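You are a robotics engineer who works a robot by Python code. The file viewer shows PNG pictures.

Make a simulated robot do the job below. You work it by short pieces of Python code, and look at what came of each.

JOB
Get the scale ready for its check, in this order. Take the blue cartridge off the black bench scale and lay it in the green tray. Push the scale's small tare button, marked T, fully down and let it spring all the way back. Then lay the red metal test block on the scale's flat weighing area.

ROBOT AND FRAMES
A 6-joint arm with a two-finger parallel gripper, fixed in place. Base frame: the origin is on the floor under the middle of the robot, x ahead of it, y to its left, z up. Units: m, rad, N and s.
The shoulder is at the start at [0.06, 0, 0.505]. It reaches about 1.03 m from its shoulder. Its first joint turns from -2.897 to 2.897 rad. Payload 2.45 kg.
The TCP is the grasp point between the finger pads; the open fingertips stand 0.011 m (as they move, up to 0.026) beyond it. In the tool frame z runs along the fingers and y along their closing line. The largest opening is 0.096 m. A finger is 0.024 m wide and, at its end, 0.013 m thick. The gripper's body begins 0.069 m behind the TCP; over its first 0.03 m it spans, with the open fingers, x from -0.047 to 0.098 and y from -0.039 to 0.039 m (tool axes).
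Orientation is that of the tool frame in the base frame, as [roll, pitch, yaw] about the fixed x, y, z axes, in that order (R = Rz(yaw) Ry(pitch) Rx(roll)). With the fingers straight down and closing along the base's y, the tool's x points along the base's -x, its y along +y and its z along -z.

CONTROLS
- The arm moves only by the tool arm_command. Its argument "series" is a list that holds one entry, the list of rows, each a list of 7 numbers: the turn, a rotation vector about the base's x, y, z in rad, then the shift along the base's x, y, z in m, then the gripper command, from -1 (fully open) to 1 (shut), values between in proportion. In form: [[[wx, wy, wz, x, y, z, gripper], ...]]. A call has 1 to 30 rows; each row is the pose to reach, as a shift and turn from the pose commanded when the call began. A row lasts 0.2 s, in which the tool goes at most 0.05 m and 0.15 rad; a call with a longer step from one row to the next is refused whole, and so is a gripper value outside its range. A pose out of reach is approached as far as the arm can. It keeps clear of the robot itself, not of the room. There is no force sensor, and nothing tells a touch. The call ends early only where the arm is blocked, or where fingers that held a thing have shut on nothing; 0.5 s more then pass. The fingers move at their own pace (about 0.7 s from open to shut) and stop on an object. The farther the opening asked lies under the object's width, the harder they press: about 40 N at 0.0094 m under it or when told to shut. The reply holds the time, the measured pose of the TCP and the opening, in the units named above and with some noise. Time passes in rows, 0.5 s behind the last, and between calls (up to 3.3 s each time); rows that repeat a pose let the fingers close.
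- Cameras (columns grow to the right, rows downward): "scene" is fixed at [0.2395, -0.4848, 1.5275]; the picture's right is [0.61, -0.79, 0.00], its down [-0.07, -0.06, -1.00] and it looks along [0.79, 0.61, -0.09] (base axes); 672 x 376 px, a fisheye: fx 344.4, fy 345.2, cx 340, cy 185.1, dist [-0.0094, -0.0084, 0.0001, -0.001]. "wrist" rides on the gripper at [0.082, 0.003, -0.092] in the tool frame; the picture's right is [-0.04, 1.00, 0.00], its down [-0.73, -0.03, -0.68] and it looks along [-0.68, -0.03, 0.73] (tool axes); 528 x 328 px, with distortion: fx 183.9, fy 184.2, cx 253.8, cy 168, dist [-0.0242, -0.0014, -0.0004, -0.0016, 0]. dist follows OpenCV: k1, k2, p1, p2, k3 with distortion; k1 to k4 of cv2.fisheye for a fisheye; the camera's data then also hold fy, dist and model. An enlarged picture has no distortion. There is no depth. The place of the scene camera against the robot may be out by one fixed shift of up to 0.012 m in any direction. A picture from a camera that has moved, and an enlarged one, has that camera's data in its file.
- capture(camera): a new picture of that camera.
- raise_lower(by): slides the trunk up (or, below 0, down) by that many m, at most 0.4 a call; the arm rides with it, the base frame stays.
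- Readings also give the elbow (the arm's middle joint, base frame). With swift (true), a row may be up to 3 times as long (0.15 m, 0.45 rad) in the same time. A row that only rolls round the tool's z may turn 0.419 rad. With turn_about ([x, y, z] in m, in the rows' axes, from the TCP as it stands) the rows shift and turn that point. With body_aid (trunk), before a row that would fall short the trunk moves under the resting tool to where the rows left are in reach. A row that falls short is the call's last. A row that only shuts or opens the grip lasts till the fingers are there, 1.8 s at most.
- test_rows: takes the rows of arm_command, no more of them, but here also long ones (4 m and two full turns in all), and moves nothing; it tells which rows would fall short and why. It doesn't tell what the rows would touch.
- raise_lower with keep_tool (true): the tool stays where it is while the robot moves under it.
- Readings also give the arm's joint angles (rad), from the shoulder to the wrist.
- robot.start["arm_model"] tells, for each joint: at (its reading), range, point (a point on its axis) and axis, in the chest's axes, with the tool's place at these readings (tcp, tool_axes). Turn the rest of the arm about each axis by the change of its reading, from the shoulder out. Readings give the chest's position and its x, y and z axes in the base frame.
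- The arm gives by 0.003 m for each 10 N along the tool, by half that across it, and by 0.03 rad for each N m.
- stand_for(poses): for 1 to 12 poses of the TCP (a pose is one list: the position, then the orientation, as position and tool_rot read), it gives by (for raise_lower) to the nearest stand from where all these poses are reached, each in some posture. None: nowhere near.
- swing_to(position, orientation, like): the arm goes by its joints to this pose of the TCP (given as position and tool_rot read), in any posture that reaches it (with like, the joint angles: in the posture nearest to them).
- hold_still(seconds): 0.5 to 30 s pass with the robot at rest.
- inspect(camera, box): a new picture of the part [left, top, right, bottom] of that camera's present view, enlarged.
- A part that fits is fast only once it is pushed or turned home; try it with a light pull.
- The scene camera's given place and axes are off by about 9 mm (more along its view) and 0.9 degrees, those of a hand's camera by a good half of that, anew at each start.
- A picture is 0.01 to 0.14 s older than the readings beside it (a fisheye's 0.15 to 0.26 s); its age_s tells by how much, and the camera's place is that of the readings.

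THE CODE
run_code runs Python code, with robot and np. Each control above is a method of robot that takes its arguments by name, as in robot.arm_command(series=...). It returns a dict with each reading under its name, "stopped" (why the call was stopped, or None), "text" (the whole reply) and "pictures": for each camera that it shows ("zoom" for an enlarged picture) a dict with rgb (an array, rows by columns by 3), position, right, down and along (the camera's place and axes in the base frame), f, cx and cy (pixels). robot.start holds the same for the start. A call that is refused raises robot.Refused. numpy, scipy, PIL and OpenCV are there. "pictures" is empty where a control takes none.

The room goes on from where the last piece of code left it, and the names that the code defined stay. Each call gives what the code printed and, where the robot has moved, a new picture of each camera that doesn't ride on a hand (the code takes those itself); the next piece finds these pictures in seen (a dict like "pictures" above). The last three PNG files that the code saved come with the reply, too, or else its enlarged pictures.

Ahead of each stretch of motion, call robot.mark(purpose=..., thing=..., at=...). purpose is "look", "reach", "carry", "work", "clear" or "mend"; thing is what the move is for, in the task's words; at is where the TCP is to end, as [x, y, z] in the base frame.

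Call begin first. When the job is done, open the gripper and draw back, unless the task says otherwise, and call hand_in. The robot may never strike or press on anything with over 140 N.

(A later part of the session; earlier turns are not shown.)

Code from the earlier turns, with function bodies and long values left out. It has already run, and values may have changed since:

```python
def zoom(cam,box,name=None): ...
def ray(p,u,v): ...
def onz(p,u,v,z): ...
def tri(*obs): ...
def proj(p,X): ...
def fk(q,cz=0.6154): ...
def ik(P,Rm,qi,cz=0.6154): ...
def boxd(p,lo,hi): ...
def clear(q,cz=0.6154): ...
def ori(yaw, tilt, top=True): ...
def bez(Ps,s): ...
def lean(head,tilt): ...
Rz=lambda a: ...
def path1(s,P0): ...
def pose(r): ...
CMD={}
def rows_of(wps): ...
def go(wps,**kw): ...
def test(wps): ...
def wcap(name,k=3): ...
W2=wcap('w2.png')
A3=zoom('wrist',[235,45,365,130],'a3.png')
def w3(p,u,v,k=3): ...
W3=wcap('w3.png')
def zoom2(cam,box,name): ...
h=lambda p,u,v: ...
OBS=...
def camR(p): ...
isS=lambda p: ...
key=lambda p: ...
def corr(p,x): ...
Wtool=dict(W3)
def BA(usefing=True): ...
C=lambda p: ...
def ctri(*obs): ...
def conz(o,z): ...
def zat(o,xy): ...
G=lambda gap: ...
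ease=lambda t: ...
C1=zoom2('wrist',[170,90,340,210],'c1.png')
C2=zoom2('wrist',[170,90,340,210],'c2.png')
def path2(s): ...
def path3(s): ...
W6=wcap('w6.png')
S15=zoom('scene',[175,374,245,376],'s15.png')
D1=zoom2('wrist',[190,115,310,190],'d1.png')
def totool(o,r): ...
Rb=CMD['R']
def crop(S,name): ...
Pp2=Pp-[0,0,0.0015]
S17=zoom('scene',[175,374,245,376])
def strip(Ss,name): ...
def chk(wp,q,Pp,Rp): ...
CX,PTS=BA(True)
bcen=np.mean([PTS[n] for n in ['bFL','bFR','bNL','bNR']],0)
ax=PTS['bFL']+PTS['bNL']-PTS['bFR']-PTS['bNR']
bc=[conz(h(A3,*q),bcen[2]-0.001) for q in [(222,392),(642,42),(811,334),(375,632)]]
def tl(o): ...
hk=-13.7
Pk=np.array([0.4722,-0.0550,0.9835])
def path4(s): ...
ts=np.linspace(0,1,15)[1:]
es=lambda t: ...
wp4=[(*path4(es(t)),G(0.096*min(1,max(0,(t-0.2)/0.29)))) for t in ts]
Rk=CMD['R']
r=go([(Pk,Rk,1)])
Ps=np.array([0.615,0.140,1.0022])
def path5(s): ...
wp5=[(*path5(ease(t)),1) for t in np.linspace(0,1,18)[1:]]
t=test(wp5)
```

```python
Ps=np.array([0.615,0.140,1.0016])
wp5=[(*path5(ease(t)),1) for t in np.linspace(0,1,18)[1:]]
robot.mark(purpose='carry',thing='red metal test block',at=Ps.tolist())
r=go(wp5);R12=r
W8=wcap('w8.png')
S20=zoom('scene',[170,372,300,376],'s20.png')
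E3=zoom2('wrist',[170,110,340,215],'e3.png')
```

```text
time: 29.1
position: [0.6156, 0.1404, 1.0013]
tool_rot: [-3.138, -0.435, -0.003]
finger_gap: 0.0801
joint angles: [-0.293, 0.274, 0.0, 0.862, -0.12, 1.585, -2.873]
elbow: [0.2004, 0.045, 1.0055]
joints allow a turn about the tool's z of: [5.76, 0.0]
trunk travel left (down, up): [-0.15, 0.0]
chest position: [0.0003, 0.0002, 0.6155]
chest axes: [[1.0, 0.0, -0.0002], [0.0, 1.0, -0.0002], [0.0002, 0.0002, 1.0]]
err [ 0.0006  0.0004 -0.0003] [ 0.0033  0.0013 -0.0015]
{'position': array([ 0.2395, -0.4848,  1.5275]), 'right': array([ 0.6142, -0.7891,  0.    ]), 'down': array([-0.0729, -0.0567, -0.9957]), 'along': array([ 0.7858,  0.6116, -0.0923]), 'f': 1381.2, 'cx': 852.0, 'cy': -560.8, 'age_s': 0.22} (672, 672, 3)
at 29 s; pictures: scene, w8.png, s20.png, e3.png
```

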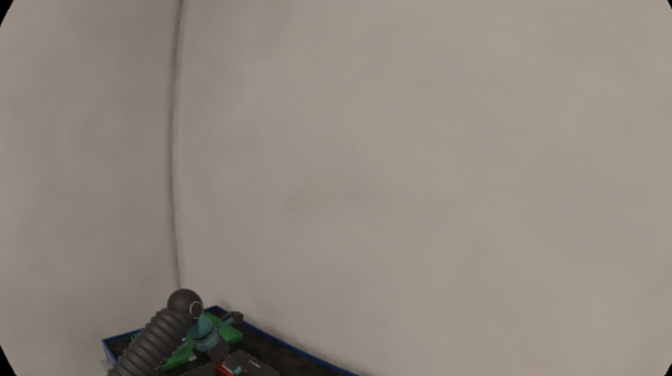

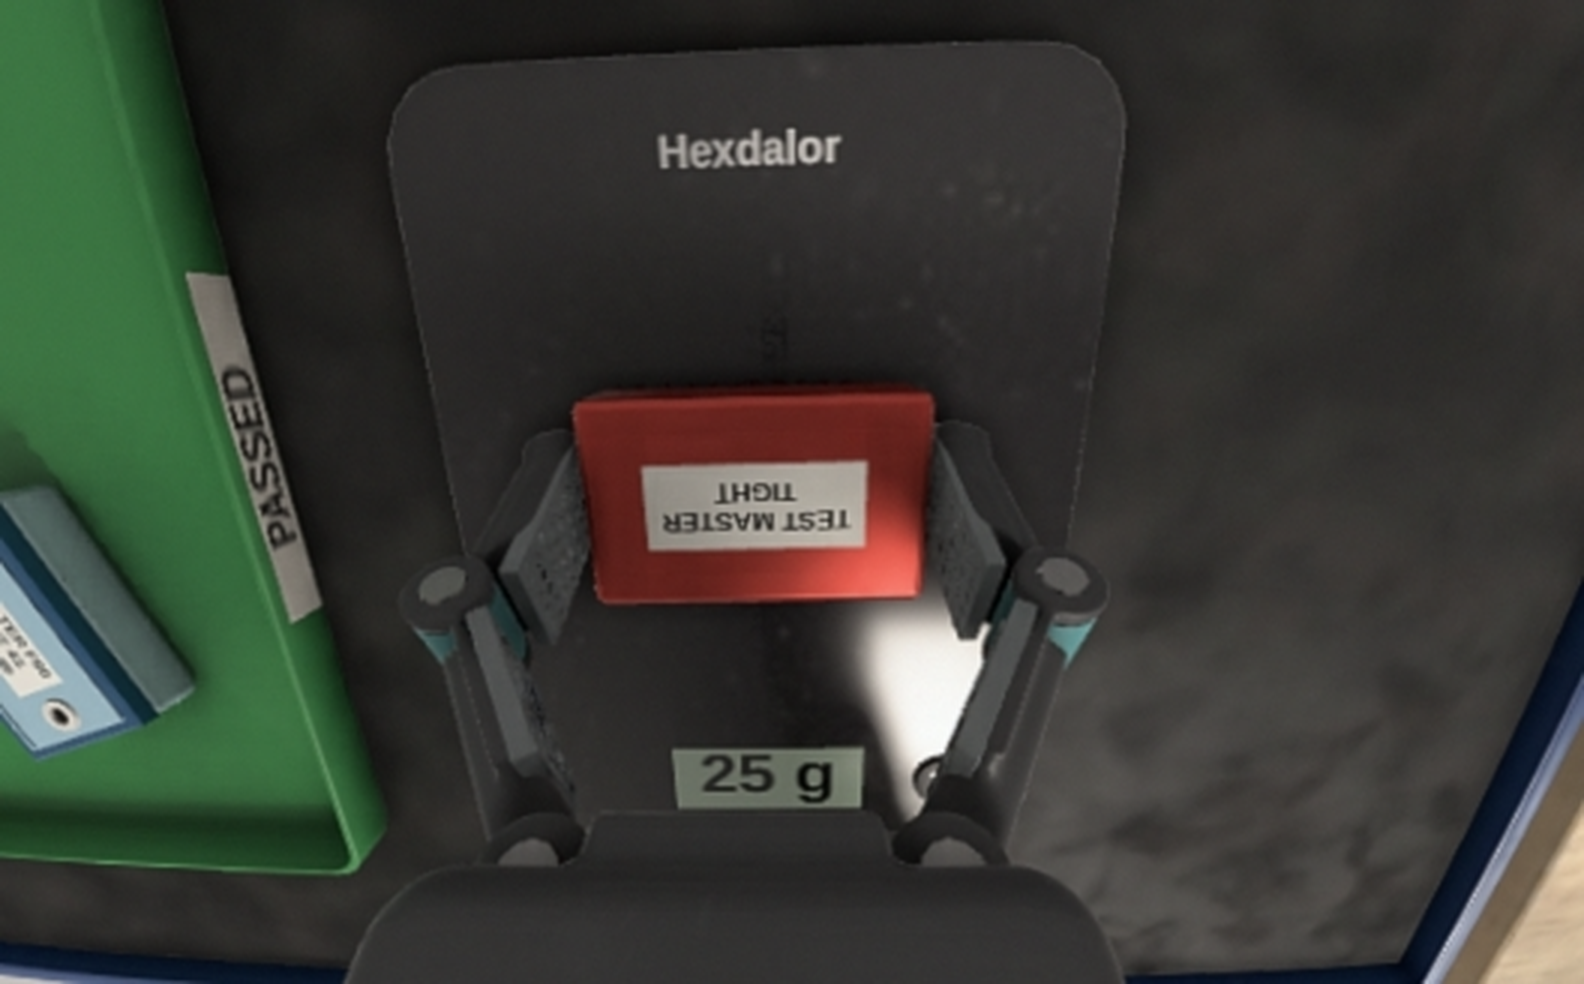

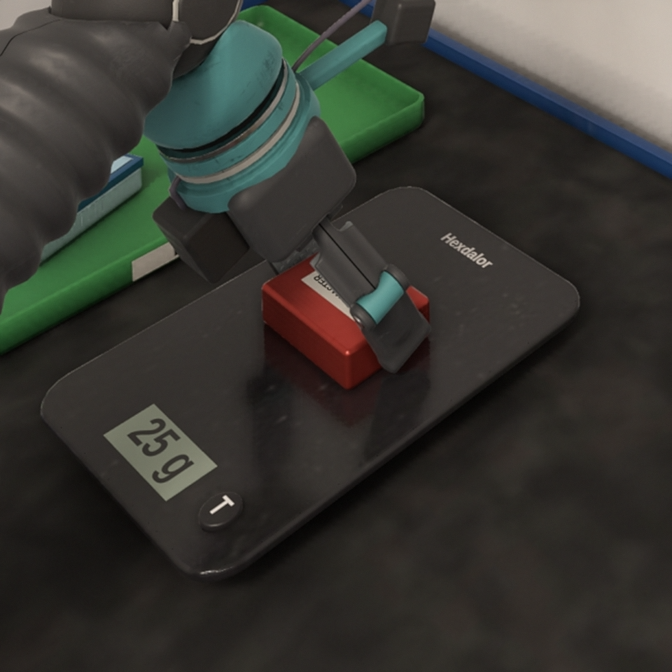

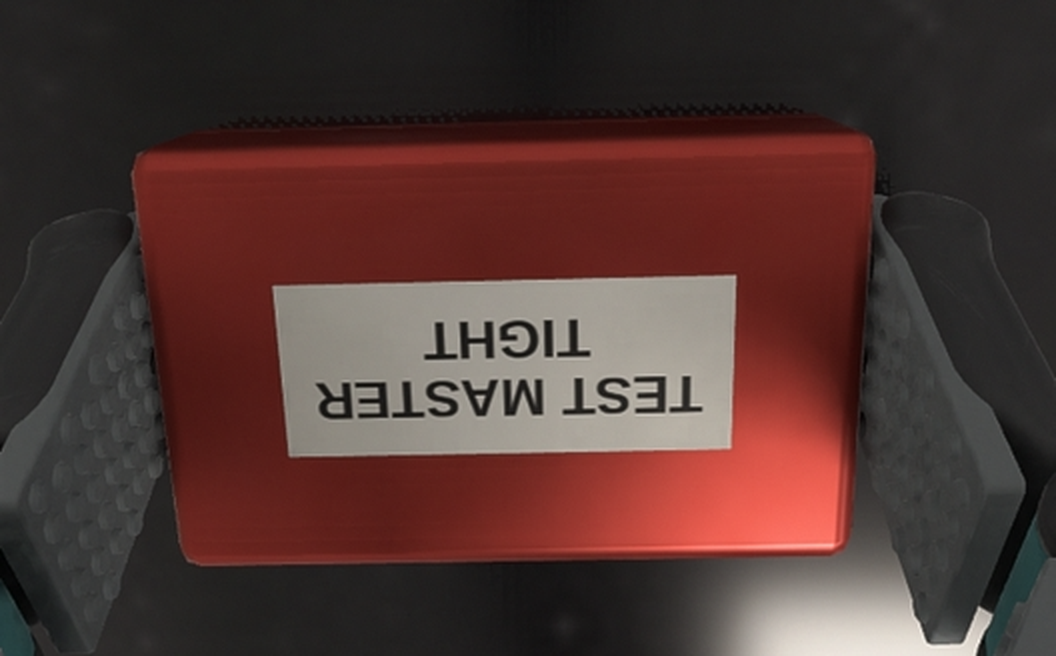

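```python
Rs=CMD['R'];Pe=np.array([0.52,0.14,1.11])
wp6=[(Ps,Rs,-1)]+[(bez([Ps,Ps+[-0.025,0,0.06],Pe],ease(t)),ori(0,25+8*ease(t)**2),-1) for t in np.linspace(0,1,9)[1:]]
q=chk(wp6,np.array(r['joint angles']),Ps,Rs)
t=test(wp6)
if 'every row' in t['text']:
    robot.mark(purpose='clear',thing='red metal test block',at=Pe.tolist())
    r=go(wp6)
    W9=wcap('w9.png')
    S21=zoom('scene',[100,370,400,376],'s21.png')
    S22=zoom('scene',[175,374,245,376])
    strip([S15,S17,S22],'o.png')
```

```text
[0.615  0.14   1.0016] -1 [-0.2946  0.2714  0.      0.8679 -0.123   1.5824 -2.8745] 0.0 [0.1968 0.1603 0.1368] 0.0 0.0
[0.6128 0.14   1.0067] -1 [-0.296   0.2744  0.      0.848  -0.1237  1.599  -2.8754] 0.0 [0.1957 0.1592 0.1387] 0.006 0.0
[0.6061 0.14   1.0201] -1 [-0.3005  0.2793  0.      0.8006 -0.1266  1.6387 -2.8767] 0.0 [0.194  0.1574 0.1437] 0.015 0.003
[0.5947 0.14   1.0384] -1 [-0.3092  0.2776  0.      0.7479 -0.1336  1.6834 -2.8765] 0.0 [0.1949 0.1584 0.1525] 0.022 0.011
[0.5787 0.14   1.0587] -1 [-0.323   0.2611  0.      0.7122 -0.1461  1.7167 -2.873 ] 0.0 [0.2014 0.1656 0.166 ] 0.026 0.021
[0.5598 0.14   1.0782] -1 [-0.342   0.2274  0.      0.7056 -0.164   1.7296 -2.8651] 0.0 [0.2141 0.1798 0.1837] 0.027 0.03
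[0.5408 0.14   1.0946] -1 [-0.3638  0.1844  0.      0.7227 -0.1848  1.7253 -2.8538] 0.0 [0.2299 0.1976 0.2028] 0.025 0.034
[0.5259 0.14   1.1058] -1 [-0.383   0.1472  0.      0.7457 -0.2033  1.7149 -2.8429] 0.0 [0.243  0.2127 0.218 ] 0.019 0.028
[0.52 0.14 1.11] -1 [-0.3913  0.1318  0.      0.7564 -0.2113  1.7095 -2.838 ] 0.0 [0.2483 0.2189 0.224 ] 0.007 0.012
every row is in reach
time: 31.7
position: [0.5198, 0.1399, 1.1109]
tool_rot: [-3.139, -0.571, -0.002]
finger_gap: 0.0961
joint angles: [-0.391, 0.138, 0.0, 0.744, -0.211, 1.719, -2.838]
elbow: [0.149, 0.0388, 1.0215]
joints allow a turn about the tool's z of: [5.76, -0.175]
trunk travel left (down, up): [-0.15, 0.0]
chest position: [0.0003, 0.0002, 0.6155]
chest axes: [[1.0, 0.0, -0.0001], [0.0, 1.0, -0.0001], [0.0001, 0.0001, 1.0]]
err [-0.0002 -0.0001  0.0009] [ 0.0022  0.005  -0.0006]
{'position': array([ 0.2395, -0.4848,  1.5275]), 'right': array([ 0.6142, -0.7891,  0.    ]), 'down': array([-0.0729, -0.0567, -0.9957]), 'along': array([ 0.7858,  0.6116, -0.0923]), 'f': 565.2, 'cx': 560.0, 'cy': -56.8, 'age_s': 0.191} (672, 672, 3)
{'position': array([ 0.2395, -0.4848,  1.5275]), 'right': array([ 0.6142, -0.7891,  0.    ]), 'down': array([-0.0729, -0.0567, -0.9957]), 'along': array([ 0.7858,  0.6116, -0.0923]), 'f': 2433.8, 'cx': 1447.2, 'cy': -1268.1, 'age_s': 0.191} (672, 672, 3)
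rim highlight row 644.5746901500327
rim highlight row 652.0671105193076
rim highlight row 644.6166231505657
at 32 s; pictures: scene, w9.png, s21.png, o.png
```

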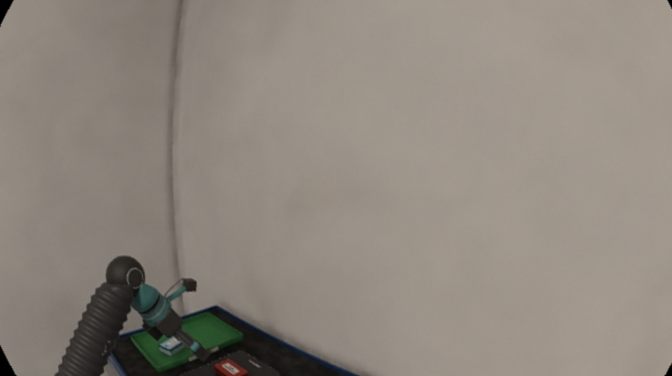

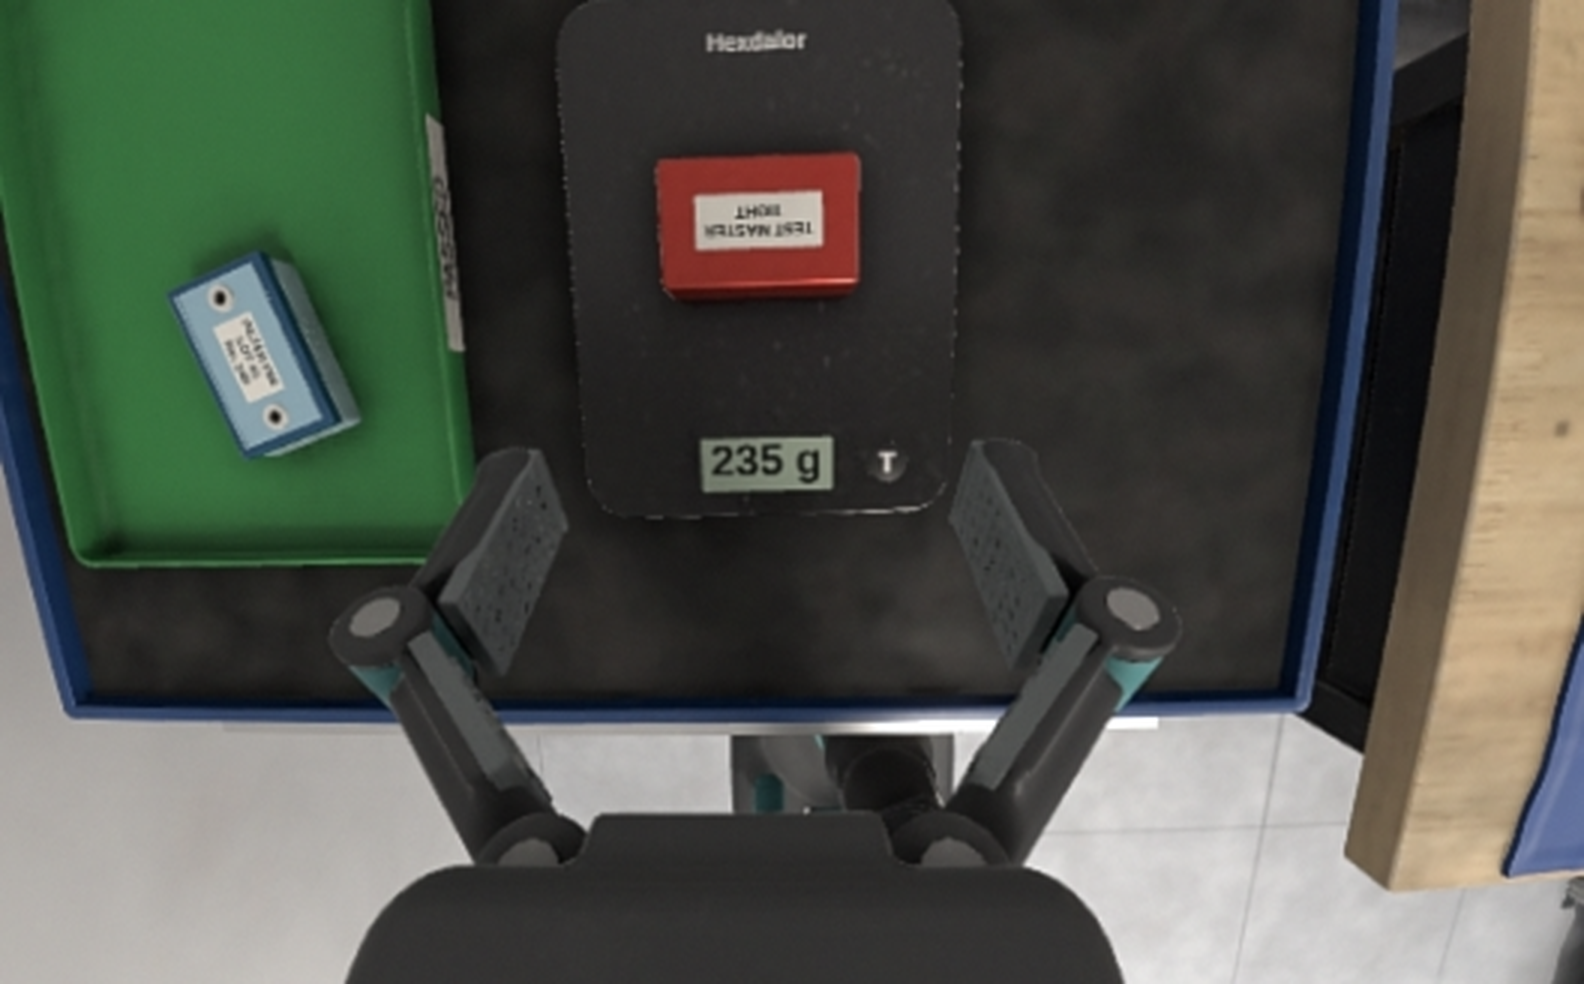

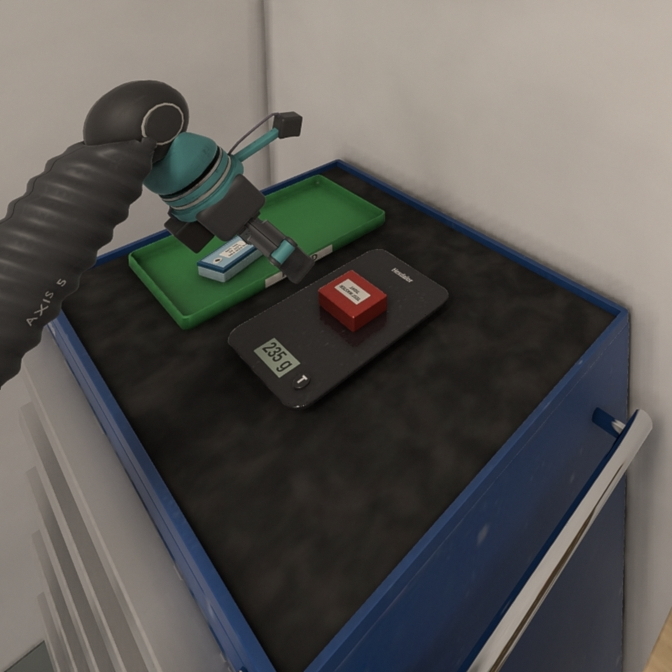

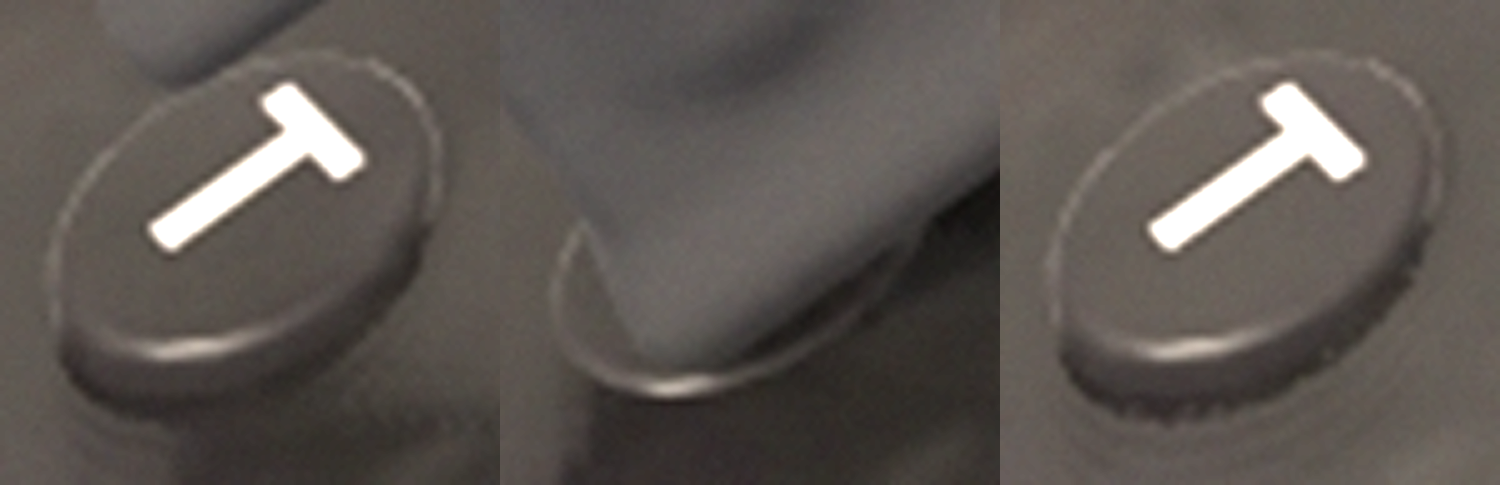

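Request:
hand_in()

```text
Handed in.
```

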